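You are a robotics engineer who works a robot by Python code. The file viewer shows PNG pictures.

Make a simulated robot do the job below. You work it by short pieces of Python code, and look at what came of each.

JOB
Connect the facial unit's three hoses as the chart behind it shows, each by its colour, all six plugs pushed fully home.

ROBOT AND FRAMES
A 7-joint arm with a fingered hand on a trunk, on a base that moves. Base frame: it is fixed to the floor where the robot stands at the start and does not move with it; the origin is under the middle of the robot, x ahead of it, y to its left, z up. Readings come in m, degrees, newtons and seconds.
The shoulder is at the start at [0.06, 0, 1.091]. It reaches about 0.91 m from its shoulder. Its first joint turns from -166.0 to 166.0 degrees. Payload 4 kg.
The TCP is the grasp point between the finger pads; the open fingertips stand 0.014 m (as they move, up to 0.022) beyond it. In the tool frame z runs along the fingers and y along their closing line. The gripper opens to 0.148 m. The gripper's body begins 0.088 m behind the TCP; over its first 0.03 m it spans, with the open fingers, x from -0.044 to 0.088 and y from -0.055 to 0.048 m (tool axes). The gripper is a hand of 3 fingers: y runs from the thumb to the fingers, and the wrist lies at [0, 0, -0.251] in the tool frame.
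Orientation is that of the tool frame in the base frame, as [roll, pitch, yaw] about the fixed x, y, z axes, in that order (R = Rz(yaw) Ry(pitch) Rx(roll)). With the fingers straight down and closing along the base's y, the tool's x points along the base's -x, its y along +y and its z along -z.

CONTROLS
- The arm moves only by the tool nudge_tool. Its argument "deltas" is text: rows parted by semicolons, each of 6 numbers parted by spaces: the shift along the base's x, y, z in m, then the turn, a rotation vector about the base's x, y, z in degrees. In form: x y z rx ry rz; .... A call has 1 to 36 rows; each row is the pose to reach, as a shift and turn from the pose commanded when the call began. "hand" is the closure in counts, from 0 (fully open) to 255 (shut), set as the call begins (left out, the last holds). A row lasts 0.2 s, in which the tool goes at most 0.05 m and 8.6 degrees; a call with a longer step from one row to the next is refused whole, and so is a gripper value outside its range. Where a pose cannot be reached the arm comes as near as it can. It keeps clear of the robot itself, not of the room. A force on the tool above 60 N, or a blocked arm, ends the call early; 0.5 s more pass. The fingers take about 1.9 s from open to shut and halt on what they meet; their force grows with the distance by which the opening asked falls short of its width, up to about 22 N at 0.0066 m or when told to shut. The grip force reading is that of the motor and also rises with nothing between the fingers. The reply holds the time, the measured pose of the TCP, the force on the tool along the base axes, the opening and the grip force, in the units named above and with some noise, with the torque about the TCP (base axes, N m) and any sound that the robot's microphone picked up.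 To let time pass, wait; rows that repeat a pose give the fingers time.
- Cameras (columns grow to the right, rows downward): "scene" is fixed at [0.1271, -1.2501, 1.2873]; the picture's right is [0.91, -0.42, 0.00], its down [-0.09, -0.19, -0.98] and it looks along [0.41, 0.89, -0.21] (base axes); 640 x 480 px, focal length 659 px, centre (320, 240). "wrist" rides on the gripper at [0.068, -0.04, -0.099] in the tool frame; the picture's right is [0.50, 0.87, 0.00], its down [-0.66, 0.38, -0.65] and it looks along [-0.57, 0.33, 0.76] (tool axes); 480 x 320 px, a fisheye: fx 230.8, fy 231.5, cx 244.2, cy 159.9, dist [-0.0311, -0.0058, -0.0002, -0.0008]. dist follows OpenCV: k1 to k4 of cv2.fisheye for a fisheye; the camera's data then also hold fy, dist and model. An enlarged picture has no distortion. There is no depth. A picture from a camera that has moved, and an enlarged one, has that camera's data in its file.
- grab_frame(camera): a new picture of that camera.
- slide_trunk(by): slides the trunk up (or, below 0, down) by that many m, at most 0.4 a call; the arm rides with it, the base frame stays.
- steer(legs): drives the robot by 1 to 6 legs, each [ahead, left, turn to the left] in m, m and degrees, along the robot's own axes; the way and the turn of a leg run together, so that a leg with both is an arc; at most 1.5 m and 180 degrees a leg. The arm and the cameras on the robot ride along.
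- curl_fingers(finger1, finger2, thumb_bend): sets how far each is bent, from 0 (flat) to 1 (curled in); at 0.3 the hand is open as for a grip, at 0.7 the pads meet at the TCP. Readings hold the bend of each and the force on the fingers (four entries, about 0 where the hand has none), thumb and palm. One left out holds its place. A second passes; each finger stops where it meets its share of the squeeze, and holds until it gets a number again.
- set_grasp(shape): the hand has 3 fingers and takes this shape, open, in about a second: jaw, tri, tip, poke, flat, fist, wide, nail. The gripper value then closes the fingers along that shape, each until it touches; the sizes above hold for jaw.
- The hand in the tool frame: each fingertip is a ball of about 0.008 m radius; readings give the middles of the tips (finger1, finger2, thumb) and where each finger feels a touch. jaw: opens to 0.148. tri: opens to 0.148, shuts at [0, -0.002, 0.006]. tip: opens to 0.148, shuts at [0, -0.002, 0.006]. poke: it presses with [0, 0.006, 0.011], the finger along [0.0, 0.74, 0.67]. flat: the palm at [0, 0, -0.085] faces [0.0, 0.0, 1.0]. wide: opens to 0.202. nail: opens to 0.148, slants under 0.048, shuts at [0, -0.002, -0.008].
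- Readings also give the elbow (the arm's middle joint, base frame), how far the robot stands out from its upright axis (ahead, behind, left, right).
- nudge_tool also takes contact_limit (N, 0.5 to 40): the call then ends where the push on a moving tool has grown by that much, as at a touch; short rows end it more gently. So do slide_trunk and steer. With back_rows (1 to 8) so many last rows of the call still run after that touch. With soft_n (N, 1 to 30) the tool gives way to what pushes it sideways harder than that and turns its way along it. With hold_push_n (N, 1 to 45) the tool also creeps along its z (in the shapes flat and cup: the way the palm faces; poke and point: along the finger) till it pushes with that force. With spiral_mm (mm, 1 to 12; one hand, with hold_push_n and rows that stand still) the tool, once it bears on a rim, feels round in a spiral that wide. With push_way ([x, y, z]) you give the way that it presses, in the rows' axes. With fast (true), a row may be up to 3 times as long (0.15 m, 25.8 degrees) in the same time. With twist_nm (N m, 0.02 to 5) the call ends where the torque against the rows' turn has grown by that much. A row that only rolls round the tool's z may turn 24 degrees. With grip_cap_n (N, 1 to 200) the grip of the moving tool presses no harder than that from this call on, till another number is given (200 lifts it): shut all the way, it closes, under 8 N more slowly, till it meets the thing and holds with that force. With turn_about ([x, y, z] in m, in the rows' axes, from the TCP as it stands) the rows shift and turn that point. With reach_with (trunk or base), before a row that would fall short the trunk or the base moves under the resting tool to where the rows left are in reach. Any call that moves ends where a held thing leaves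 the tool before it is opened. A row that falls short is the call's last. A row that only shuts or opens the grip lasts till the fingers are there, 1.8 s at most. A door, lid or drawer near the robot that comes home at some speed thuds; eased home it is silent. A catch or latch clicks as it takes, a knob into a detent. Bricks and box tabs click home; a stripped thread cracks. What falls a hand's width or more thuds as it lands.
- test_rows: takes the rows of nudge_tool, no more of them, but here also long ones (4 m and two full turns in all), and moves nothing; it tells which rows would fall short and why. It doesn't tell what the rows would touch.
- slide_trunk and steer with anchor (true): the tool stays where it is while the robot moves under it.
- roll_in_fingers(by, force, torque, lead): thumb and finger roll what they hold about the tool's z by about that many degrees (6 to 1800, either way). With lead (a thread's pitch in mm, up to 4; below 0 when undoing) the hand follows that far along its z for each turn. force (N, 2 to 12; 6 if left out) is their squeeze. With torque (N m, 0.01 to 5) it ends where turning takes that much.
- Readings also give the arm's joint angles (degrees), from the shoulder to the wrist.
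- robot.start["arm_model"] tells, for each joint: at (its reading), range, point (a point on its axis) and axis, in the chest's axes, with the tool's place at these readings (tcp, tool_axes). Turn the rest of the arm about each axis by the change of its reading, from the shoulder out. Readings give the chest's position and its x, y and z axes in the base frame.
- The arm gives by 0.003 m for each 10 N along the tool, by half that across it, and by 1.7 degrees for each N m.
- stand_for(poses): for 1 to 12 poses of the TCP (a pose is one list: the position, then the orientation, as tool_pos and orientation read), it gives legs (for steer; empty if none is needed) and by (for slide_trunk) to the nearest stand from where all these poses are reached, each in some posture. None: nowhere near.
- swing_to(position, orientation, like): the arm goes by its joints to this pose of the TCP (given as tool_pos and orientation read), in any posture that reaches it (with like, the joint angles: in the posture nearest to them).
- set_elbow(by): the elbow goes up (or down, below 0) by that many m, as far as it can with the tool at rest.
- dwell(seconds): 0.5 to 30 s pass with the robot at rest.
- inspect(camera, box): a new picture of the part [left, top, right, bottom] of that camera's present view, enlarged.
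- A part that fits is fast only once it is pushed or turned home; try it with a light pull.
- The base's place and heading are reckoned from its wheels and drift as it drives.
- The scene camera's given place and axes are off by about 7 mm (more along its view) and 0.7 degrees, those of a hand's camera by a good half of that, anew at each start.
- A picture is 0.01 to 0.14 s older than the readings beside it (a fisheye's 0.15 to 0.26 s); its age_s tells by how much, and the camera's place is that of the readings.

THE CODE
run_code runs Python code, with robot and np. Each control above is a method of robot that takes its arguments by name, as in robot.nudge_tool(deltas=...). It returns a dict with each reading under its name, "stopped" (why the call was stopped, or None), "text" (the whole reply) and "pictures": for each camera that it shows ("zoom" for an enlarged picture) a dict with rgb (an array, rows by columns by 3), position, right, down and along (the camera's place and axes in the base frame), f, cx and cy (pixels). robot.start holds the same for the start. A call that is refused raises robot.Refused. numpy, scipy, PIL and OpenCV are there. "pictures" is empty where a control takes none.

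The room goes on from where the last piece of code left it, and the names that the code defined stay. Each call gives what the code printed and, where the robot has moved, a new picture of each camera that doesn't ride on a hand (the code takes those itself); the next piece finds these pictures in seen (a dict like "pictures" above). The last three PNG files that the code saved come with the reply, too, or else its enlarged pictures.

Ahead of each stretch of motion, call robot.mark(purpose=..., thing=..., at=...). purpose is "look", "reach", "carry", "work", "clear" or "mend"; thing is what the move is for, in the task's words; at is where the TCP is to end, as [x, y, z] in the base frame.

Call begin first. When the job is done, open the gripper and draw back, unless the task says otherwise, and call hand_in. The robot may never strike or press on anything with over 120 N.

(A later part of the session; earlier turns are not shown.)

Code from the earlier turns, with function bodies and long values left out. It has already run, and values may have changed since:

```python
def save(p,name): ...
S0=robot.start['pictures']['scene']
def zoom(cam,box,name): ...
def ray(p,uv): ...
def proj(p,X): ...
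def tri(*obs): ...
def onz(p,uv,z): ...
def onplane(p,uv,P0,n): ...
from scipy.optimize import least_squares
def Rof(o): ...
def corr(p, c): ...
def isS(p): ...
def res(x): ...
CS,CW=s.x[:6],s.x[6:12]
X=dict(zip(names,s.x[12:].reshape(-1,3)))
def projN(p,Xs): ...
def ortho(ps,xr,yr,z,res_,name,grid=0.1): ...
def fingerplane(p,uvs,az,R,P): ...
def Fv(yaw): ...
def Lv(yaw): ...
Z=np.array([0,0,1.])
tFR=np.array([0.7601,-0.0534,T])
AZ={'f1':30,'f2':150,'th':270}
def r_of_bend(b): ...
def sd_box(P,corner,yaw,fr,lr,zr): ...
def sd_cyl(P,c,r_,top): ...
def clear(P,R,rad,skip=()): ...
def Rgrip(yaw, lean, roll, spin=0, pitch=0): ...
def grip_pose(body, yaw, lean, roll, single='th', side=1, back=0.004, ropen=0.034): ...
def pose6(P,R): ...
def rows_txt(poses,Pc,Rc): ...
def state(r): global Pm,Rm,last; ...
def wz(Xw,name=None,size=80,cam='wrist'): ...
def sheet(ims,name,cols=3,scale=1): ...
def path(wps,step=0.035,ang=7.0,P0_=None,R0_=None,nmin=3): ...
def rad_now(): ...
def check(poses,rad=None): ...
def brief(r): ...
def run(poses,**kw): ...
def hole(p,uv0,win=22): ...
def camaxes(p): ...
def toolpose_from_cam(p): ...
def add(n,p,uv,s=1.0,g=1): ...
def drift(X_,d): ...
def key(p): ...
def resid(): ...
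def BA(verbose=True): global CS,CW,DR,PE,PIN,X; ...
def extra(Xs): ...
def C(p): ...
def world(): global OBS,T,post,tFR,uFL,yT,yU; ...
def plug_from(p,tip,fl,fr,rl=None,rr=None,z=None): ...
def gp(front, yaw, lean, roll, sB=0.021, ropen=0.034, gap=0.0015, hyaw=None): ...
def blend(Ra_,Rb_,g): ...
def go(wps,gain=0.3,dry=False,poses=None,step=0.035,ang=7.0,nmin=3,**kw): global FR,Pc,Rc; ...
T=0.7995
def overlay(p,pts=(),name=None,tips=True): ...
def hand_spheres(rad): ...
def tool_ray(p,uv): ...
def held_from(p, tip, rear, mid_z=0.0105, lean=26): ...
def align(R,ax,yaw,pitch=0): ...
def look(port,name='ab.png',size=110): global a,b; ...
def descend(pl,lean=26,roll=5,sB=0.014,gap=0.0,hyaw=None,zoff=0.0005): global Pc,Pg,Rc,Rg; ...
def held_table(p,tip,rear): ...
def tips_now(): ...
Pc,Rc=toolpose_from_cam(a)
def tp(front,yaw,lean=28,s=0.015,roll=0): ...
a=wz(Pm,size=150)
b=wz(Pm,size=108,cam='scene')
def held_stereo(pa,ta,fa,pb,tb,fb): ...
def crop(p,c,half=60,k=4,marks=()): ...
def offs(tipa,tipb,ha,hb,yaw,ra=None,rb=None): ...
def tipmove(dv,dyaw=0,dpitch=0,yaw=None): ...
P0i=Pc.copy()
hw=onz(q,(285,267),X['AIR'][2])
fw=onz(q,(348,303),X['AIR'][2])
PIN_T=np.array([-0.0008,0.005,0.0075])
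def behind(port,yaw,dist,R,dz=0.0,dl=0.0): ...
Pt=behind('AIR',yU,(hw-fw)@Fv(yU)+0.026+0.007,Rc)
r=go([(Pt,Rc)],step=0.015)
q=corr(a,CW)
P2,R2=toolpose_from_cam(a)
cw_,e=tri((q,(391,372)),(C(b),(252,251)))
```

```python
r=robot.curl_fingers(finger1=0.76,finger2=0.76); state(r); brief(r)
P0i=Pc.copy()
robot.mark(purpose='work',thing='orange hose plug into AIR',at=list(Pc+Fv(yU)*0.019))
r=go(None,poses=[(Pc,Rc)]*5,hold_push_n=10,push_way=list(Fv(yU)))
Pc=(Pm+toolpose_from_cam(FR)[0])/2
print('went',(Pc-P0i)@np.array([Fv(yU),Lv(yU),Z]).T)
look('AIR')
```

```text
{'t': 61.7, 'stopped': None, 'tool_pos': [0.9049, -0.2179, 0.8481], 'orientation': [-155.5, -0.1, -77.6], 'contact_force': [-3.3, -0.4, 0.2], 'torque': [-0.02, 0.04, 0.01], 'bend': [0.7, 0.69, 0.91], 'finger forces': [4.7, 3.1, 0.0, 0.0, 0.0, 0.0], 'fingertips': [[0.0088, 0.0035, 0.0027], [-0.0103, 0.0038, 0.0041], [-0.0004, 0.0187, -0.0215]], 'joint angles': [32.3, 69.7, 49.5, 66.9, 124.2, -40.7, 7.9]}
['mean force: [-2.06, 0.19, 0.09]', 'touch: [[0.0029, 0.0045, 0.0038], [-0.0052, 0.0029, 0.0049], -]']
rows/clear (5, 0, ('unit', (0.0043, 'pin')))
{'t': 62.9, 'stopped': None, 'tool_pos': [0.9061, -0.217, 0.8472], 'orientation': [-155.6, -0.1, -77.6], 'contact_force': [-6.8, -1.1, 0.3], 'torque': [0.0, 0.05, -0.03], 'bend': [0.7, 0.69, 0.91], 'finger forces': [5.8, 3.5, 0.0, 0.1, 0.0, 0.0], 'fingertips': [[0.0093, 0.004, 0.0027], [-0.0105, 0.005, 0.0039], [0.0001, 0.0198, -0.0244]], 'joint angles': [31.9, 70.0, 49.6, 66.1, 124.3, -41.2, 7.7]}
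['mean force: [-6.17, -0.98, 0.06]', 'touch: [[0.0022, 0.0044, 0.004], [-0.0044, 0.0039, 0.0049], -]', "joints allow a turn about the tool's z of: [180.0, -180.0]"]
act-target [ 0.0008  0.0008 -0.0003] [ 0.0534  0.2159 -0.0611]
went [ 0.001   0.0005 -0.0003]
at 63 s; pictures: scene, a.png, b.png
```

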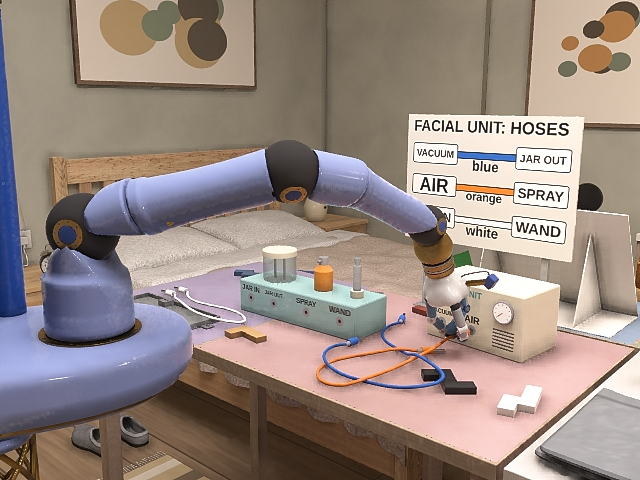

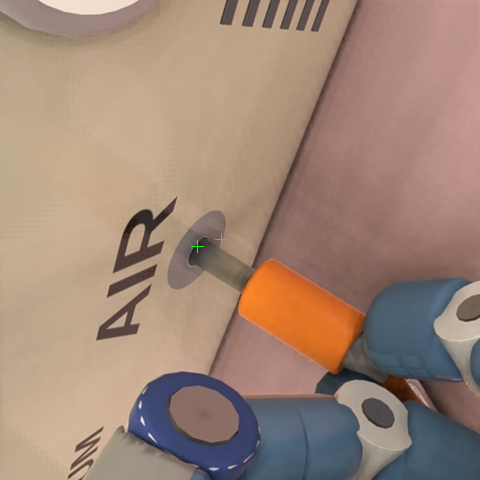

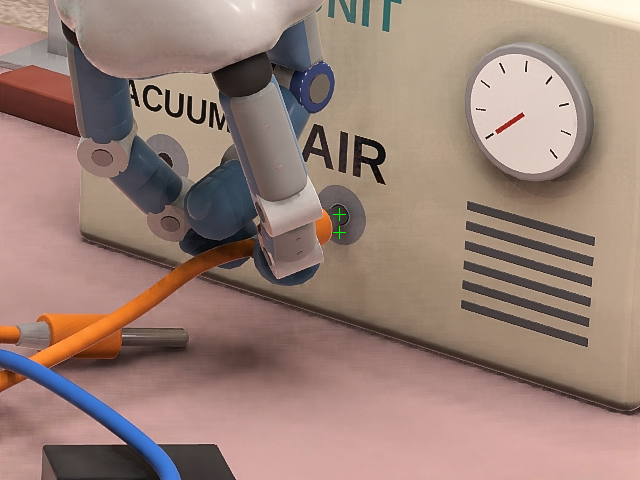

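```python
P0i=Pc.copy()
r=go(None,poses=[(Pc,Rc)]*10,hold_push_n=16,push_way=list(Fv(yU)))
Pc=(Pm+toolpose_from_cam(FR)[0])/2
print('went',(Pc-P0i)@np.array([Fv(yU),Lv(yU),Z]).T)
look('AIR')
```

```text
rows/clear (10, 0, ('unit', (0.0033, 'pin')))
{'t': 65.2, 'stopped': None, 'tool_pos': [0.9145, -0.2148, 0.8476], 'orientation': [-155.8, -0.2, -77.5], 'contact_force': [-11.3, -2.1, 0.8], 'torque': [-0.02, 0.08, -0.01], 'bend': [0.7, 0.68, 0.92], 'finger forces': [5.9, 5.6, 0.1, 0.0, 0.1, 0.1], 'fingertips': [[0.0071, 0.0057, 0.003], [-0.0105, 0.0083, 0.0043], [0.0004, 0.0186, -0.019]], 'joint angles': [30.4, 71.4, 50.1, 62.6, 124.8, -42.8, 6.3]}
['mean force: [-9.2, -1.5, -0.05]', 'touch: [[0.0036, 0.0064, 0.0056], [-0.0061, 0.0063, 0.0055], -]', "joints allow a turn about the tool's z of: [180.0, -180.0]"]
act-target [0.0083 0.0026 0.0002] [-0.0503  0.2767  0.0392]
went [ 0.0087 -0.0002  0.0002]
at 65 s; pictures: scene, a.png, b.png
```

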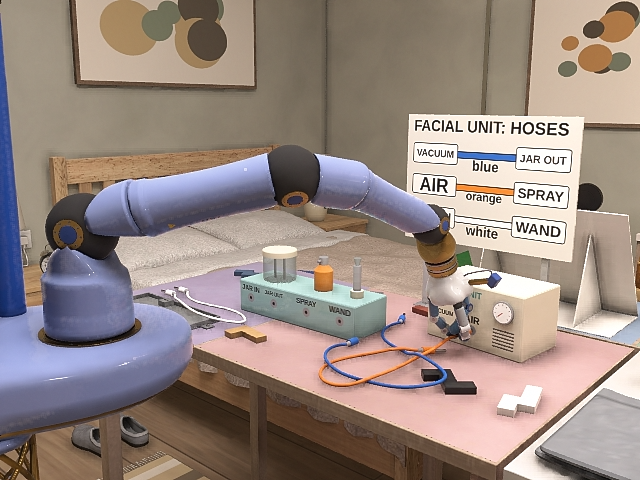

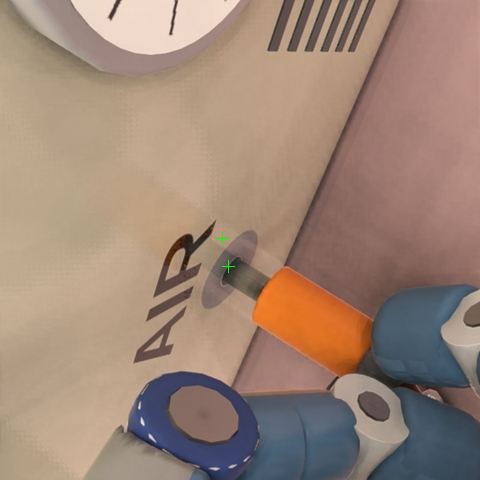

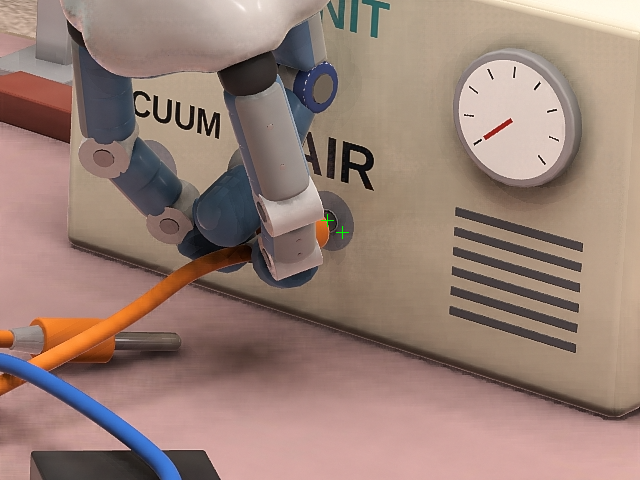

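```python
P0i=Pc.copy()
r=go(None,poses=[(Pc,Rc)]*12,hold_push_n=22,push_way=list(Fv(yU)))
Pc=(Pm+toolpose_from_cam(FR)[0])/2
print('went',(Pc-P0i)@np.array([Fv(yU),Lv(yU),Z]).T)
look('AIR')
```

```text
rows/clear (12, 0, ('unit', (-0.0053, 'pin')))
{'t': 67.9, 'stopped': None, 'tool_pos': [0.9274, -0.2102, 0.8498], 'orientation': [-156.0, -0.2, -77.6], 'contact_force': [-16.4, -2.7, 0.9], 'torque': [-0.02, 0.14, -0.01], 'bend': [0.7, 0.67, 0.93], 'finger forces': [9.5, 10.5, 0.0, 0.1, 0.0, 0.1], 'fingertips': [[0.008, 0.0071, 0.0035], [-0.0118, 0.0101, 0.0036], [0.0002, 0.0205, -0.0171]], 'joint angles': [27.9, 73.8, 50.8, 56.5, 125.4, -45.5, 4.1]}
['mean force: [-13.16, -2.34, 0.62]', 'touch: [[0.0038, 0.0059, 0.0048], [-0.0058, 0.0078, 0.0046], -]', "joints allow a turn about the tool's z of: [180.0, -180.0]", 'heard: snap']
act-target [0.0132 0.0043 0.0014] [ 0.0304  0.1844 -0.0667]
went [ 0.0139 -0.0001  0.0014]
at 68 s; pictures: scene, a.png, b.png
```

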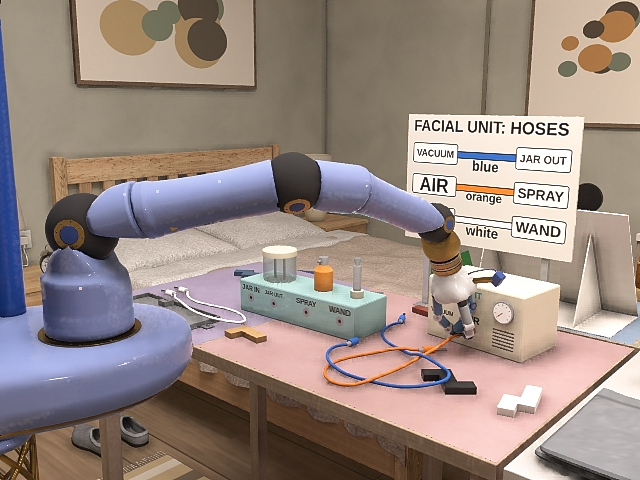

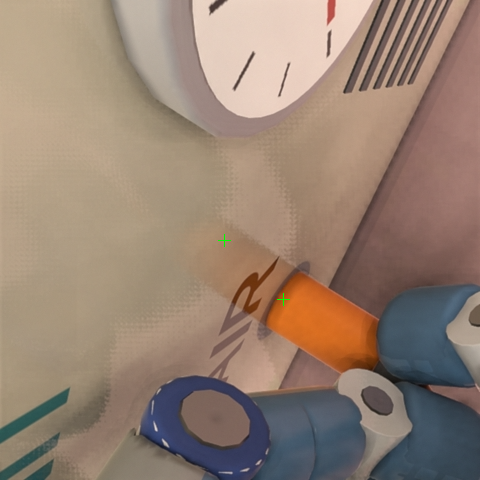

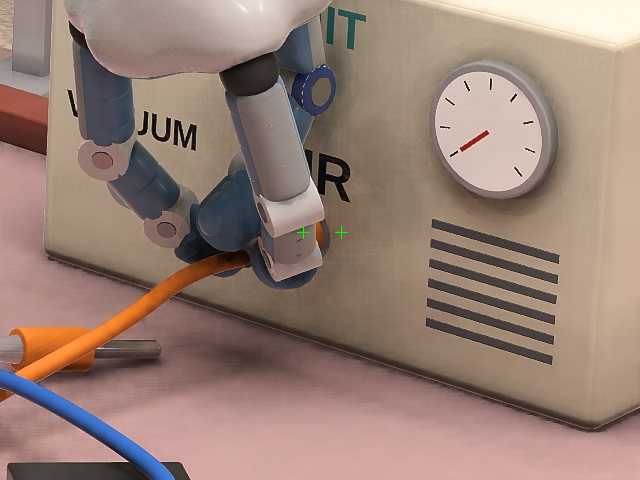

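```python
robot.mark(purpose='work',thing='orange hose plug in AIR, light pull',at=list(Pc-Fv(yU)*0.006))
r=go(None,poses=[(Pc-Fv(yU)*s,Rc) for s in (0.004,0.008,0.011,0.013,0.013)])
Pc=(Pm+toolpose_from_cam(FR)[0])/2
look('AIR')
```

```text
rows/clear (5, 0, ('unit', (-0.0151, 'pin')))
{'t': 69.8, 'stopped': None, 'tool_pos': [0.9209, -0.2136, 0.8468], 'orientation': [-155.6, -0.1, -77.5], 'contact_force': [0.5, 2.8, 0.5], 'torque': [0.0, 0.02, -0.05], 'bend': [0.71, 0.69, 0.91], 'finger forces': [3.6, 5.1, 0.0, 0.0, 0.0, 0.0], 'fingertips': [[0.0082, 0.0013, 0.0019], [-0.0109, 0.0035, 0.0035], [-0.0007, 0.0178, -0.0182]], 'joint angles': [29.8, 72.1, 50.4, 61.1, 124.7, -43.0, 5.9]}
['touch: [[0.0017, 0.0015, 0.0056], [-0.0057, 0.0034, 0.0051], -]', "joints allow a turn about the tool's z of: [180.0, -180.0]"]
act-target [ 0.0059  0.0014 -0.0025] [ 0.0915 -0.4485  0.0955]
at 70 s; pictures: scene, a.png, b.png
```

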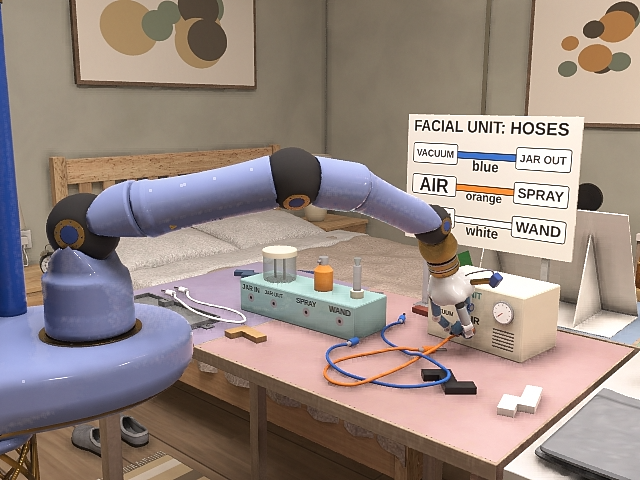

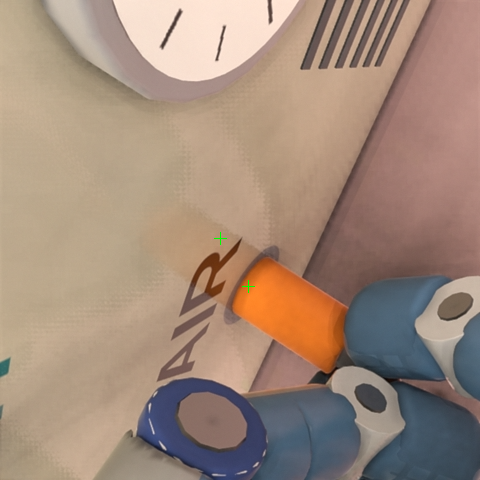

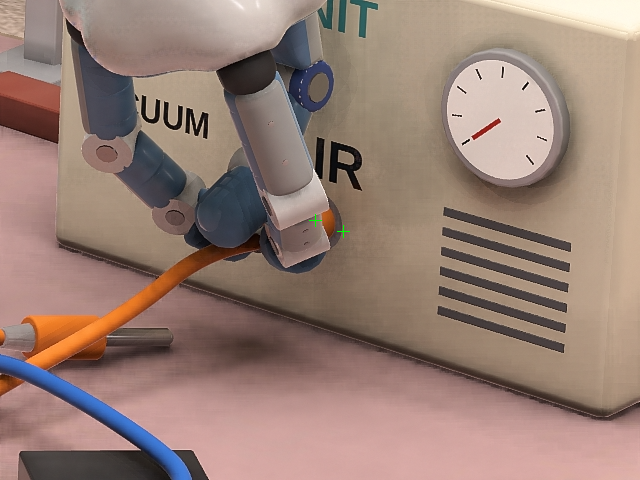

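```python
zg=zoom('scene',[300,295,490,405],'zg.png')
zi=zoom('scene',[325,300,445,390],'zi.png')
ff=robot.grab_frame(camera='wrist')['pictures']['wrist']
ortho([S0,zg,zi],(0.55,1.05),(-0.45,0.15),T+0.006,0.0007,'o1.png',grid=0.05);
```

```text
at 70 s; pictures: zg.png, zi.png, o1.png
```

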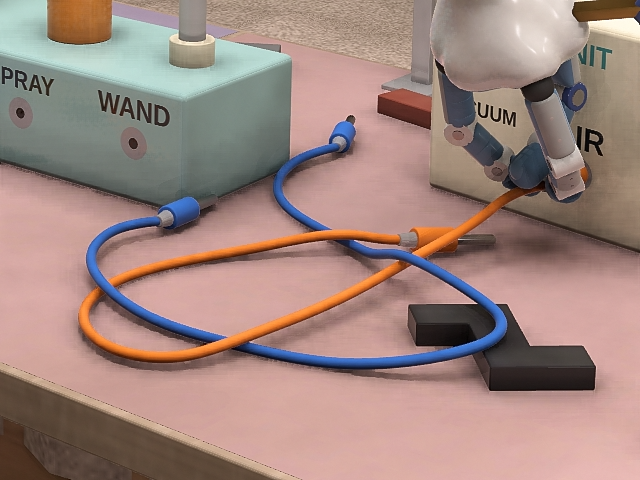

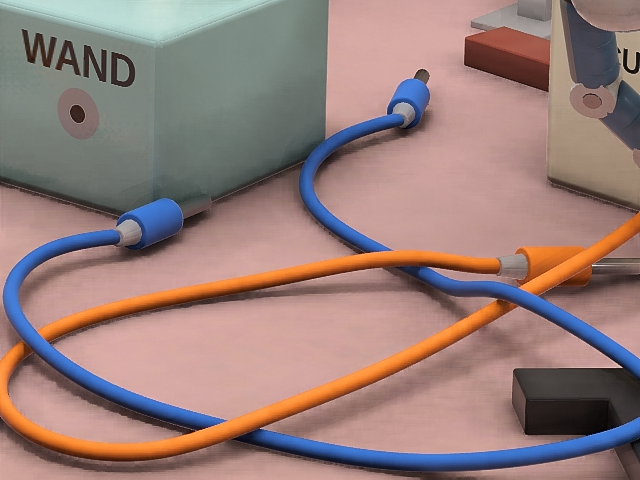

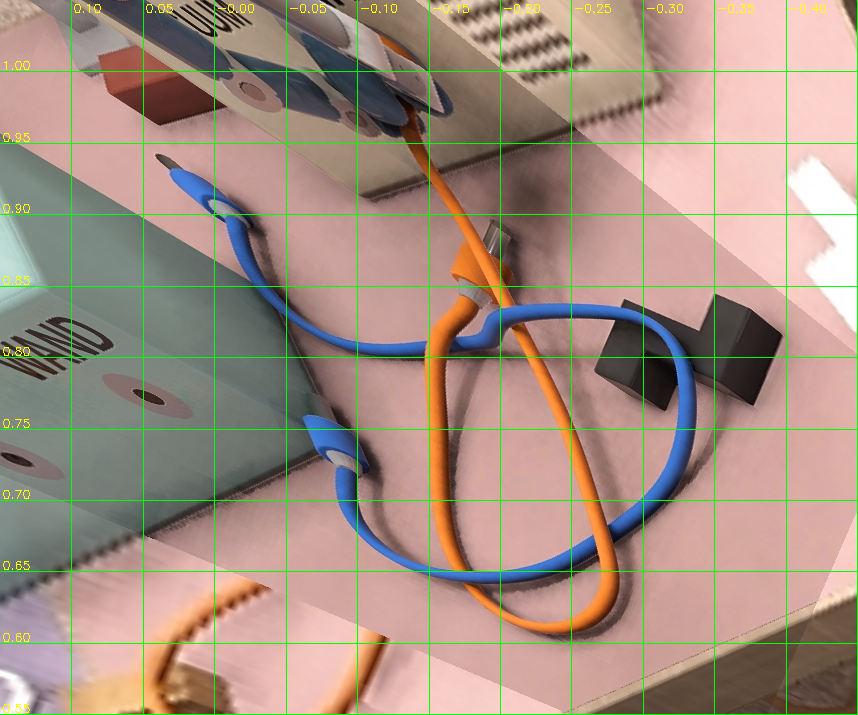

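```python
HELD=None
def hand_spheres(rad):
    S=[];N=[]
    for k,az in AZ.items():
        r_=rad[k]; e=Fv(az); rr=[0.006,0.010,0.035,0.082]
        if k=='th': pts=[(0.040,-0.085),(0.034,-0.042),(0.003,-0.024),(-0.019,-0.018)]
        else: pts=[(0.040,-0.085),(np.interp(r_,rr,[.039,.042,.059,.067]),np.interp(r_,rr,[-.037,-.037,-.041,-.046])),(np.interp(r_,rr,[.023,.027,.051,.078]),np.interp(r_,rr,[-.007,-.007,-.009,-.013])),(r_+0.002,0.007)]
        for i in range(3):
            for t in np.linspace(0,1,5)[:-1]:
                a_=np.array(pts[i])*(1-t)+np.array(pts[i+1])*t
                S.append([*(e*a_[0]+Z*a_[1]),0.010]);N.append(k+'_%d'%i)
        S.append([*(e*pts[3][0]+Z*pts[3][1]),0.009]);N.append(k+'_tip')
        S.append([*(e*0.036+Z*-0.099),0.016]);N.append('palm')
        S.append([*(e*0.022+Z*-0.12),0.02]);N.append('palm')
    for z_,r_ in [(-0.11,0.03),(-0.135,0.033),(-0.16,0.036),(-0.19,0.045),(-0.22,0.048),(-0.251,0.055)]: S.append([0,0,z_,r_]);N.append('wrist')
    S.append([*(Fv(-30.5)*0.088+Z*-0.113),0.022]);N.append('cam')
    if HELD is not None:
        tip,ax=HELD
        for s,rr,n in [(0.003,0.0033,'pin'),(0.015,0.0033,'pin'),(0.037,0.008,'body')]: S.append([*(tip-ax*s),rr]);N.append(n)
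    return np.array(S),N
bl_r=onz(C(zi),(131,233),T+0.008); bl_t=onz(C(zi),(208,201),T+0.008); d=bl_t-bl_r; yB=np.degrees(np.arctan2(d[1],d[0])); bl_f=bl_r+Fv(yB)*0.026
print(bl_r,bl_t,np.linalg.norm(d),yB,'front rel. corner',(bl_f-tFR)@np.array([Fv(yT),Lv(yT)]).T)
RO={'f1':0.024,'f2':0.024,'th':0}
for lean in (28,35):
    for roll in (0,-8):
        Pg,Rg=tp(bl_f,yB,lean=lean,s=0.016,roll=roll); print(lean,roll,clear(Pg,Rg,RO))
Pg,Rg=tp(bl_f,yB,lean=32,s=0.016)
Ph=Pg+Z*0.055-Fv(yB)*0.012
robot.mark(purpose='clear',thing='orange hose plug in AIR',at=list(Pc+Z*0.04))
r=robot.curl_fingers(finger1=0.615,finger2=0.615); state(r); brief(r)
robot.mark(purpose='reach',thing='blue hose plug',at=list(Pg))
r=go([(Pc+Z*0.035-Fv(yU)*0.018,Rc),((0.79,-0.175,0.895),blend(Rc,Rg,0.6)),(Ph,Rg)],step=0.03)
a=wz(bl_f,size=150); overlay(a,[bl_f,bl_r,bl_t],'a.png')
b=wz(bl_f,size=108,cam='scene'); overlay(b,[bl_f,bl_r,bl_t],'b.png')
save(FR,'f.png')
```

```text
[ 0.7252 -0.097   0.8075] [ 0.7697 -0.0771  0.8075] 0.048719126353083064 24.06853943283934 front rel. corner [-0.0008 -0.0106]
28 0 {'teal': (0.0009, 'th_1'), 'wand': (0.0652, 'th_1'), 'spray': (0.1211, 'f2_2')}
28 -8 {'teal': (0.0096, 'th_1'), 'wand': (0.0711, 'th_1'), 'spray': (0.1222, 'f2_2')}
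35 0 {'teal': (0.0047, 'th_1'), 'wand': (0.071, 'f2_tip'), 'spray': (0.1216, 'f2_2')}
35 -8 {'teal': (0.0112, 'f2_tip'), 'wand': (0.0709, 'f2_tip'), 'spray': (0.1224, 'f2_2')}
{'t': 71.8, 'stopped': None, 'tool_pos': [0.9203, -0.2126, 0.8496], 'orientation': [-155.6, -0.2, -77.5], 'contact_force': [0.0, -0.3, 0.5], 'torque': [0.02, 0.0, 0.03], 'bend': [0.61, 0.61, 0.92], 'finger forces': [0.0, 0.0, 0.0, 0.0, 0.1, 0.1], 'fingertips': [[0.0216, 0.0122, 0.0049], [-0.0222, 0.0126, 0.0061], [0.0001, 0.0204, -0.0193]], 'joint angles': [29.8, 72.0, 50.4, 61.1, 124.7, -43.1, 5.9]}
['mean force: [0.13, 0.39, 0.2]']
rows/clear (11, 0, ('unit', (0.0152, 'th_1')))
{'t': 74.6, 'stopped': None, 'tool_pos': [0.7251, -0.0971, 0.873], 'orientation': [-148.0, -0.1, -65.9], 'contact_force': [1.6, -0.8, 0.5], 'torque': [0.02, 0.0, 0.0], 'bend': [0.61, 0.61, 0.89], 'finger forces': [0.0, 0.1, 0.0, 0.0, 0.0, 0.0], 'fingertips': [[0.0216, 0.0122, 0.0049], [-0.0222, 0.0126, 0.0061], [0.0001, 0.0204, -0.0193]], 'joint angles': [6.9, 32.9, 9.1, 121.6, 114.6, 8.6, 42.3]}
["joints allow a turn about the tool's z of: [180.0, -240.0]"]
act-target [-0.0006 -0.0012  0.0003] [-0.0802 -0.0338 -0.018 ]
at 75 s; pictures: scene, a.png, b.png, f.png
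```

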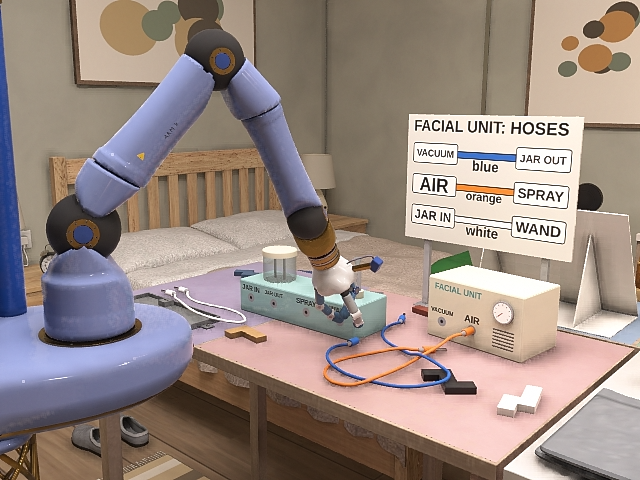

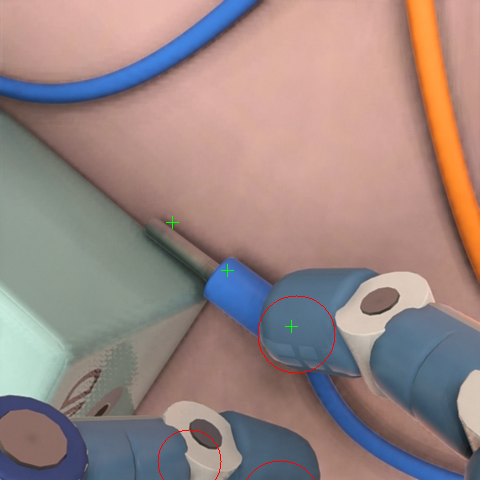

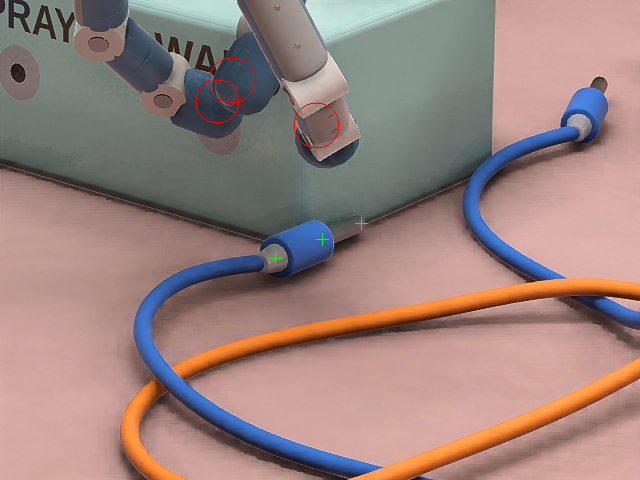

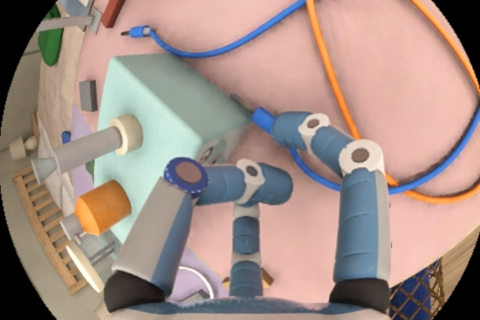

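```python
q=corr(a,CW)
print(tri((q,(218,275)),(C(b),(322,238))), tri((q,(155,223)),(C(b),(359,226))))
pl=plug_from(a,(153,221),(205,292),(232,258)); print(pl)
print('corner',onz(q,(205,303),T),tFR)
rear=onplane(C(b),(277,259),pl['front'],Lv(pl['yaw'])); print('rear',rear,np.linalg.norm(rear-pl['front']))
for lean in (30,35):
    for s in (0.016,0.018):
        Pg,Rg=tp(pl['front'],pl['yaw'],lean=lean,s=s,roll=-3); print(lean,s,clear(Pg,Rg,RO),clear(Pg+Z*0.02,Rg,RO))
```

```text
(array([ 0.7497, -0.0832,  0.8072]), [0.0008, 0.0008]) (array([ 0.7733, -0.0689,  0.8032]), [0.0001, 0.0001])
{'front': array([ 0.7489, -0.0828,  0.8075]), 'tip': array([ 0.7735, -0.0712,  0.8075]), 'yaw': np.float64(25.358389006015734), 'w': np.float64(0.014318475008540077), 'pin': np.float64(0.02720569185617928)}
corner [ 0.7436 -0.0698  0.7995] [ 0.7451 -0.0764  0.8768]
rear [ 0.7278 -0.0928  0.8056] 0.023438053533243904
30 0.016 {'teal': (0.0013, 'th_1'), 'wand': (0.066, 'th_1'), 'spray': (0.1193, 'f2_2')} {'teal': (0.0047, 'th_1'), 'wand': (0.066, 'th_1'), 'spray': (0.1193, 'f2_2')}
30 0.018 {'teal': (0.002, 'th_1'), 'wand': (0.0676, 'th_1'), 'spray': (0.1206, 'f2_2')} {'teal': (0.0058, 'th_1'), 'wand': (0.0676, 'th_1'), 'spray': (0.1206, 'f2_2')}
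35 0.016 {'teal': (0.004, 'th_1'), 'wand': (0.0692, 'f2_tip'), 'spray': (0.1195, 'f2_2')} {'teal': (0.008, 'th_1'), 'wand': (0.0692, 'f2_tip'), 'spray': (0.1195, 'f2_2')}
35 0.018 {'teal': (0.0054, 'th_1'), 'wand': (0.0711, 'f2_tip'), 'spray': (0.1208, 'f2_2')} {'teal': (0.0094, 'th_1'), 'wand': (0.0711, 'f2_tip'), 'spray': (0.1208, 'f2_2')}
at 75 s; pictures: none, as the robot has not moved
```

```python
Pc,Rc=toolpose_from_cam(a); Pc=(Pc+Pm)/2
def zt(lean,r_=0.025): return T+0.0095+0.0064*np.cos(np.radians(lean))+0.5*r_*np.sin(np.radians(lean))
Pg,Rg=tp(pl['front']-Lv(25.5)*0.002,25.5,lean=33,s=0.018); Pg[2]=zt(33)-0.001; print(Pg,clear(Pg,Rg,RO))
robot.mark(purpose='reach',thing='blue hose plug',at=list(Pg))
r=go(None,poses=[(Pg+Z*h-Fv(25.5)*h*0.15,Rg) for h in (0.044,0.030,0.017,0.007,0.002,0.0)],gain=0.2)
a=wz(pl['front'],size=150); overlay(a,[],'a.png')
b=wz(pl['front'],size=108,cam='scene'); overlay(b,[],'b.png')
```

```text
[ 0.7363 -0.0911  0.8202] {'teal': (0.0028, 'th_1'), 'wand': (0.0695, 'th_1'), 'spray': (0.1222, 'f2_2')}
rows/clear (6, 5, ('teal', (0.0028, 'th_1')))
{'t': 76.3, 'stopped': None, 'tool_pos': [0.7359, -0.0894, 0.8208], 'orientation': [-146.9, 0.1, -64.4], 'contact_force': [-0.5, -0.6, 0.7], 'torque': [0.01, -0.02, -0.05], 'bend': [0.61, 0.61, 0.88], 'finger forces': [0.3, 0.8, 0.0, 0.0, 0.1, 0.1], 'fingertips': [[0.0216, 0.0122, 0.0049], [-0.0222, 0.0126, 0.0061], [-0.0005, 0.019, -0.0196]], 'joint angles': [-3.3, 42.0, -2.4, 118.6, 127.2, 18.3, 31.4]}
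['touch: [[0.017, 0.0164, 0.0153], [-0.0176, 0.0155, 0.015], -]', "joints allow a turn about the tool's z of: [180.0, -280.0]"]
act-target [0.0001 0.0007 0.0012] [ 0.1807 -0.0419  0.1194]
at 76 s; pictures: scene, a.png, b.png
```

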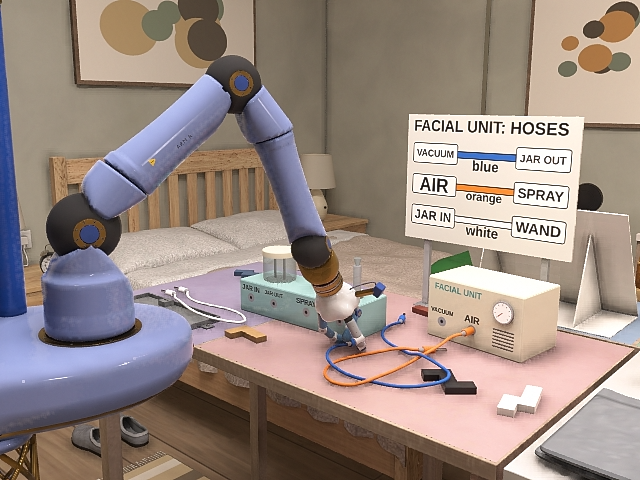

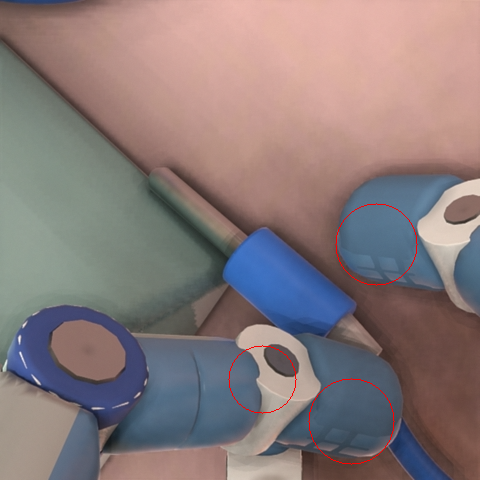

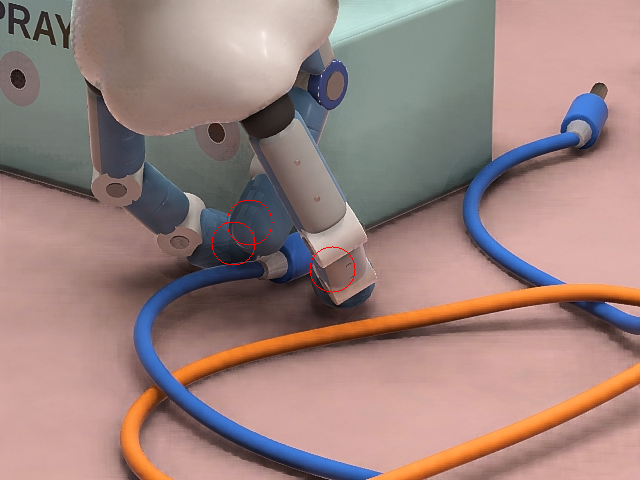

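```python
r=robot.curl_fingers(finger1=0.76,finger2=0.76); state(r); brief(r)
a=wz(pl['front'],size=150); overlay(a,[],'a.png')
```

```text
{'t': 77.6, 'stopped': None, 'tool_pos': [0.7358, -0.0895, 0.8204], 'orientation': [-146.9, 0.1, -64.4], 'contact_force': [0.8, -0.8, -0.8], 'torque': [0.01, 0.01, -0.03], 'bend': [0.66, 0.67, 0.88], 'finger forces': [2.2, 2.0, 0.0, 0.1, 0.1, 0.0], 'fingertips': [[0.0142, 0.0078, 0.0052], [-0.0136, 0.0077, 0.0039], [-0.0005, 0.019, -0.0196]], 'joint angles': [-3.3, 42.0, -2.4, 118.6, 127.3, 18.3, 31.4]}
['mean force: [-0.56, -0.35, 0.24]', 'touch: [[0.008, 0.009, 0.0053], [-0.0075, 0.0084, 0.0062], -]']
at 78 s; pictures: scene, a.png
```

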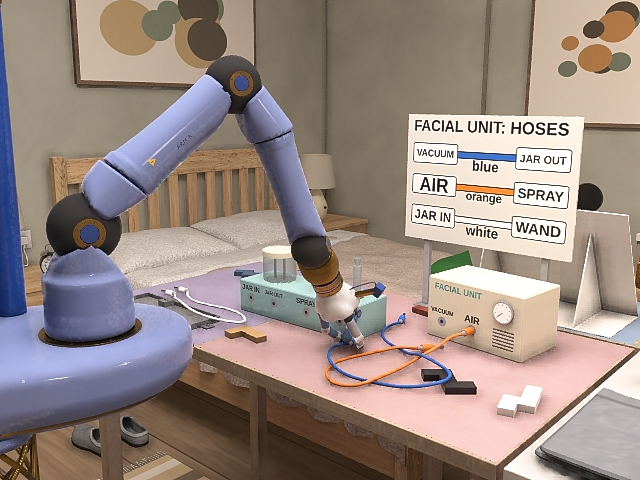

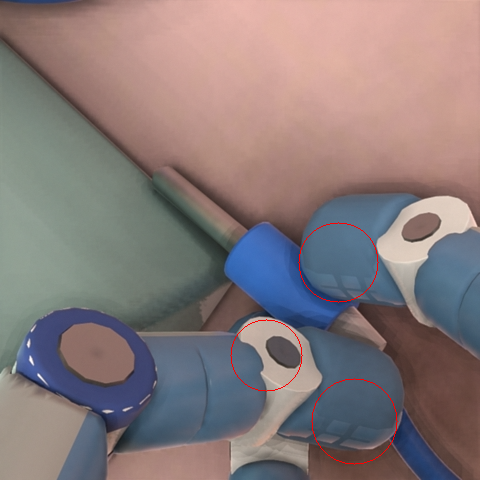

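```python
b0=wz(pl['front'],size=108,cam='scene')
r=robot.curl_fingers(finger1=0.76,finger2=0.76); state(r); brief(r)
a=wz(pl['front'],size=150); overlay(a,[],'a.png')
b1=wz(pl['front'],size=108,cam='scene'); sheet([crop(p,(295,260),50,4) for p in (b,b0,b1)],'b.png',3)
```

```text
{'t': 78.5, 'stopped': None, 'tool_pos': [0.7351, -0.0907, 0.8196], 'orientation': [-147.1, 0.1, -64.4], 'contact_force': [-3.9, -1.4, 0.1], 'torque': [-0.01, 0.01, 0.03], 'bend': [0.67, 0.68, 0.91], 'finger forces': [6.4, 6.1, 0.0, 0.0, 0.0, 0.0], 'fingertips': [[0.0143, 0.0045, 0.005], [-0.0125, 0.0055, 0.005], [0.0, 0.019, -0.0182]], 'joint angles': [-3.3, 42.0, -2.4, 118.7, 127.2, 18.2, 31.4]}
['mean force: [-2.18, -1.88, 0.0]', 'touch: [[0.0074, 0.0073, 0.005], [-0.0072, 0.0062, 0.0059], -]']
at 79 s; pictures: scene, a.png, b.png
```

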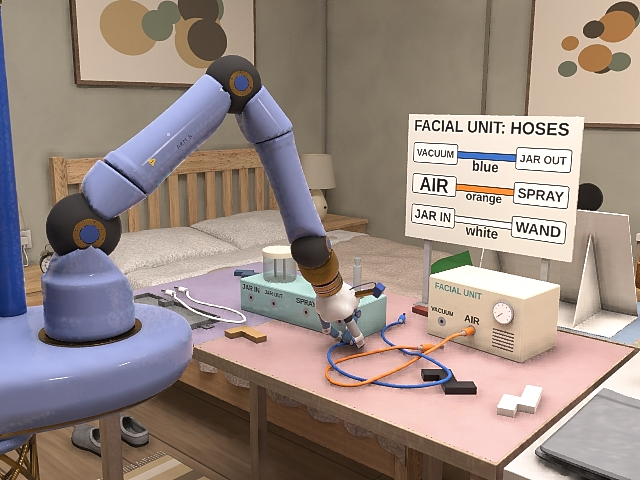

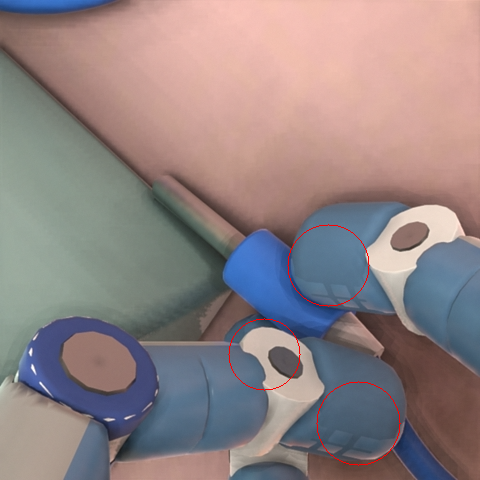

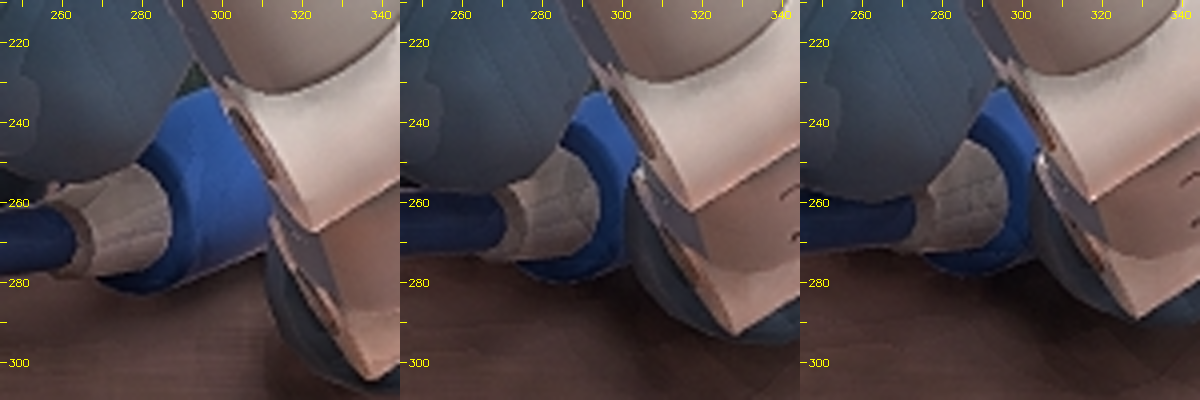

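```python
HELD=held_table(a,(160,180),(343,328)); print(Rc@HELD[1])
Ri=align(Rc,HELD[1],yT); Pi=X['JAROUT']-Fv(yT)*0.018-Ri@HELD[0]; print(Pi)
robot.mark(purpose='carry',thing='blue hose plug',at=list(Pi))
wp=[(Pc-Fv(yT)*0.02+Z*0.008,Rc),(Pc-Fv(yT)*0.055+Z*0.035+Lv(yT)*0.01,Rc),(Pi-Lv(yT)*0.10-Fv(yT)*0.008+Z*0.028,Ri),(Pi-Lv(yT)*0.015-Fv(yT)*0.005+Z*0.016,Ri),(Pi,Ri)]
r=go(wp,step=0.018,ang=5)
look('JAROUT')
```

```text
tip [-0.0017 -0.0283  0.0346] rear [0.002  0.0164 0.0057] len 0.053347629540895565
[0.8703 0.4925 0.0024]
[0.5896 0.1092 0.8522]
rows/clear (20, 1, ('teal', (0.0044, 'pin')))
{'t': 83.0, 'stopped': None, 'tool_pos': [0.5876, 0.112, 0.855], 'orientation': [-147.1, -0.1, -68.5], 'contact_force': [-0.1, 0.0, 0.1], 'torque': [0.0, -0.02, 0.01], 'bend': [0.68, 0.68, 0.94], 'finger forces': [6.6, 5.6, 0.0, 0.0, 0.0, 0.1], 'fingertips': [[0.0144, 0.0034, 0.0048], [-0.0112, 0.005, 0.0053], [0.0, 0.019, -0.0182]], 'joint angles': [-77.1, 38.5, -39.3, 133.5, 152.4, 17.5, 57.6]}
['touch: [[0.0083, 0.0045, 0.006], [-0.0068, 0.005, 0.007], -]', "joints allow a turn about the tool's z of: [120.0, -310.0]"]
act-target [-0.0011  0.0018  0.003 ] [-0.0243 -0.052  -0.0038]
at 83 s; pictures: scene, a.png, b.png
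```

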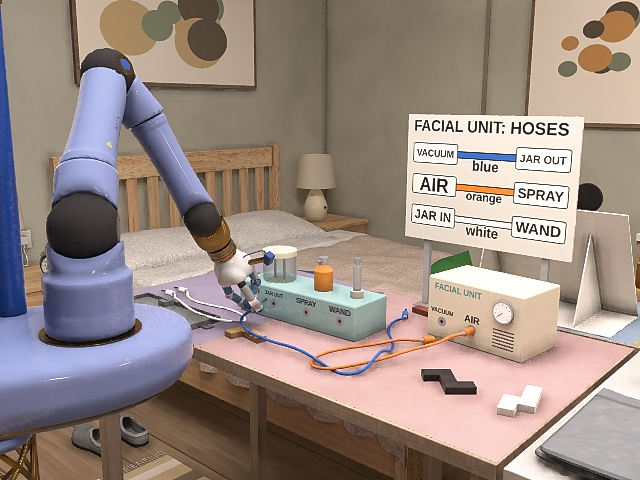

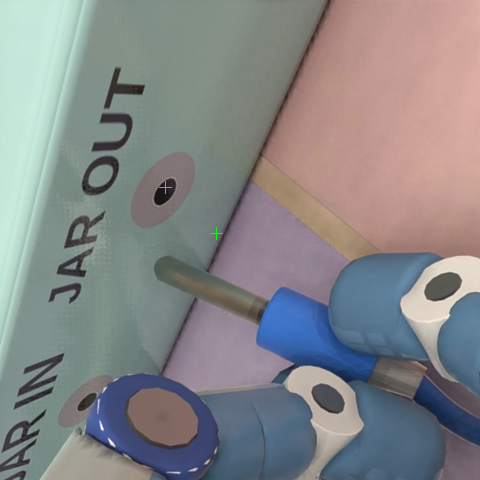

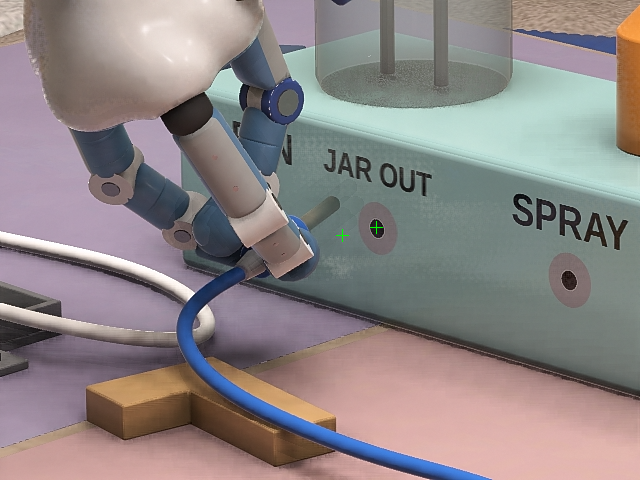

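```python
def axis_fit(tipa,tipb,lines_a,lines_b):
    # tip by stereo; direction from the planes through each camera and the imaged axis
    q=corr(a,CW); qb=C(b); t,e=tri((q,tipa),(qb,tipb))
    n1=np.cross(ray(q,tipa)[1],ray(q,lines_a)[1]); n2=np.cross(ray(qb,tipb)[1],ray(qb,lines_b)[1]); ax=np.cross(n1,n2); ax/=np.linalg.norm(ax)
    if ax@(t-Pc)<0: ax=-ax
    print('plane angle %.0f'%np.degrees(np.arccos(abs(n1@n2)/np.linalg.norm(n1)/np.linalg.norm(n2))),'yaw %.1f pitch %.1f'%(np.degrees(np.arctan2(ax[1],ax[0])),np.degrees(np.arcsin(ax[2]))))
    return ax
sheet([crop(a,(215,270),80,3),crop(a,(390,370),80,3),crop(b,(305,230),80,3)],'c.png',3)
d,t,h,ax=offs((167,270),(331,205),(165,191),(377,229),yT,(421,385),(244,270))
ax2=axis_fit((167,270),(331,205),(421,385),(244,270))
```

```text
hole [0.6449 0.1353 0.838 ] [0.0004, 0.0004] tipc [0.6266 0.1371 0.8492] [0.0005, 0.0005] fwd 0.0156 left -0.0096 up -0.0111
axis len 0.0647 yaw 38.9 pitch 7.1 [0.0012, 0.0012]
plane angle 24 yaw 37.0 pitch 9.3
at 83 s; pictures: c.png
```

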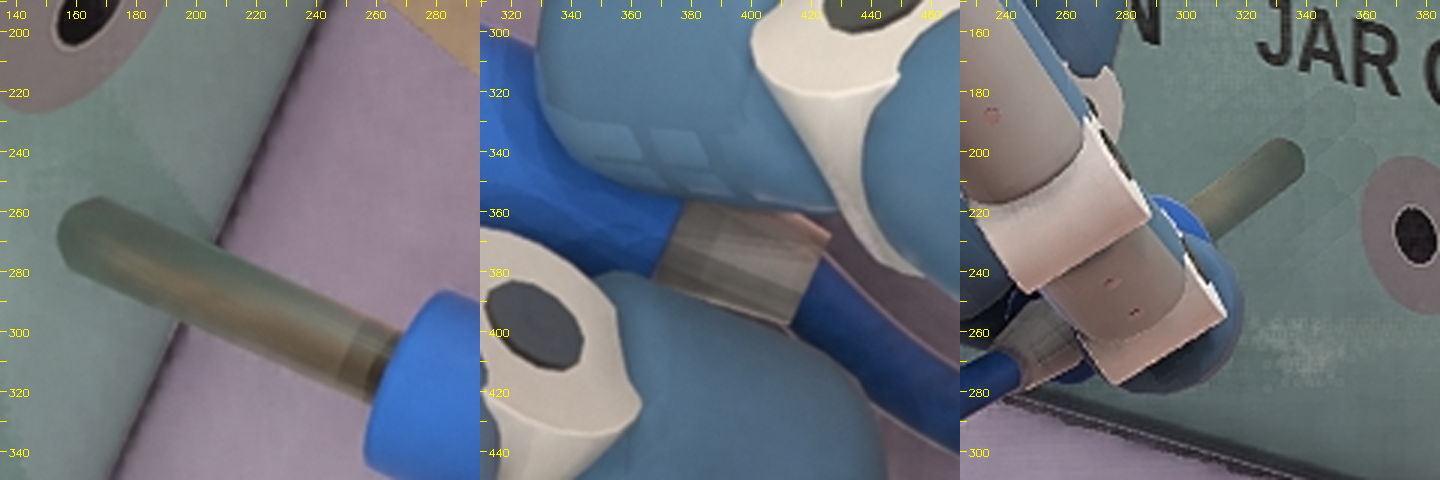

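```python
def fit(port,yaw,obsA,obsB,ha=None,hb=None):
    # obs: list of (distance behind the tip centre, uv)
    global HELD,Pc,Rc,PLUG
    ha=hole(a,proj(corr(a,CW),X[port]) if ha is None else ha,18)[0]; hb=None if hb is False else hole(b,proj(C(b),X[port]) if hb is None else hb,18)[0]
    tch=np.array([t for t in last['touch'][:2]],float).mean(0) if last.get('touch') else None
    def dirv(y,p): return Fv(y)*np.cos(np.radians(p))+Z*np.sin(np.radians(p))
    def res(x):
        t,ax,pe,H=x[:3],dirv(x[3],x[4]),x[5:11],x[11:14]; qa=corr(a,CW+pe); qb=C(b); r=[]
        for q,obs in ((qa,obsA),(qb,obsB)):
            u0,u1=proj(q,t),proj(q,t-ax*0.06); e=(u1-u0)/np.linalg.norm(u1-u0); n=np.array([-e[1],e[0]])
            for s,uv in obs:
                dd=proj(q,t-ax*s)-uv; r+=[dd@n/0.8,dd@e/2.5]
        r+=list((proj(qa,H)-ha)/0.5)+([] if hb is None else list((proj(qb,H)-hb)/0.5))+list((H-X[port])/0.001)+list(pe/np.array([.0008]*3+[.0015]*3))
        P,R=toolpose_from_cam(corr(a,pe)); r+=list((P-Pm)/0.001)
        if tch is not None:
            w=P+R@tch-t; r+=list((w-ax*(w@ax))/0.0012)
        return np.array(r)
    x0=np.r_[Pc+Rc@HELD[0],yaw,0,np.zeros(6),X[port]]; s=least_squares(res,x0,x_scale=np.r_[[.001]*3,1,1,[.001]*9]); x=s.x; sd=np.sqrt(np.diag(np.linalg.inv(s.jac.T@s.jac)))
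    t,ax,H=x[:3],dirv(x[3],x[4]),x[11:14]; Pc,Rc=toolpose_from_cam(corr(a,x[5:11])); tip=t+ax*0.003
    HELD=(Rc.T@(tip-Pc),Rc.T@ax); d=H-tip; PLUG=(H,tip,ax)
    print('yaw %.1f+-%.1f pitch %.1f+-%.1f | hole-tip fwd %.4f left %.4f up %.4f | rms %.2f'%(x[3],sd[3],x[4],sd[4],d@Fv(yaw),d@Lv(yaw),d[2],np.sqrt((s.fun**2).mean())),'hole',H,'sd',sd[:3],'pinch s',None if tch is None else round((tip-Pc-Rc@tch)@ax-0.03,4))
fit('JAROUT',yT,[(0,(167,269)),(0.027,(266,312)),(0.063,(420,383))],[(0,(331,205)),(0.063,(244,272))],(165,191),(377,229))
```

```text
yaw 37.1+-0.5 pitch 9.4+-0.7 | hole-tip fwd 0.0124 left -0.0095 up -0.0120 | rms 1.11 hole [0.6447 0.1338 0.8385] sd [0.0004 0.0007 0.0006] pinch s 0.0183
at 83 s; pictures: none, as the robot has not moved
```

```python
def square(yaw,dist,over=0.0):
    H,tip,ax=PLUG; R=align(Rc,HELD[1],yaw); P=H-Fv(yaw)*dist-R@HELD[0]; return P,R
Pt,Rt=square(yT,0.008)
print(np.degrees(np.arccos(-Rt[2,2])))
robot.mark(purpose='carry',thing='blue hose plug',at=list(Pt))
r=go([(Pt,Rt)],step=0.012,ang=6,gain=0.2)
def look(port):
    global a,b
    tipw=Pc+Rc@HELD[0]; ax=Rc@HELD[1]; mid=tipw-ax*0.018
    a=wz(mid,size=130); b=wz(mid,size=108,cam='scene'); qa=corr(a,CW); qb=C(b)
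    ua=[proj(qa,tipw-ax*(0.003+s)) for s in (0,0.027,0.063)]; ub=[proj(qb,tipw-ax*(0.003+s)) for s in (0,0.063)]
    print('pred a',np.round(ua,0).tolist(),'hole',proj(qa,X[port]).round(),'b',np.round(ub,0).tolist(),'hole',proj(qb,X[port]).round())
    sheet([crop(a,(ua[0]+ua[1])/2-[15,10],100,3,ua),crop(a,ua[2]-[40,20],100,3,ua),crop(b,(ub[0]+ub[1])/2+[15,0],75,4,ub)],'c.png',3)
look('JAROUT')
```

```text
23.995356116883208
rows/clear (5, 4, ('teal', (0.0079, 'pin')))
{'t': 84.3, 'stopped': None, 'tool_pos': [0.5919, 0.1127, 0.8479], 'orientation': [-155.8, -2.4, -79.9], 'contact_force': [-0.6, -0.7, -1.1], 'torque': [-0.04, 0.0, 0.06], 'bend': [0.68, 0.68, 0.94], 'finger forces': [6.6, 5.7, 0.0, 0.1, 0.1, 0.0], 'fingertips': [[0.0144, 0.0034, 0.0048], [-0.0112, 0.005, 0.0053], [0.0, 0.019, -0.0182]], 'joint angles': [-61.8, 35.0, -20.5, 123.5, 137.8, -6.4, 76.9]}
['touch: [[0.0086, 0.0058, 0.0057], [-0.0062, 0.0045, 0.0067], -]', "joints allow a turn about the tool's z of: [120.0, -280.0]"]
act-target [-0.002   0.0005 -0.0017] [ 0.114  -0.3346  0.0742]
pred a [[193.0, 229.0], [316.0, 285.0], [494.0, 366.0]] hole [141. 206.] b [[350.0, 229.0], [233.0, 267.0]] hole [371. 222.]
at 84 s; pictures: scene, c.png
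```

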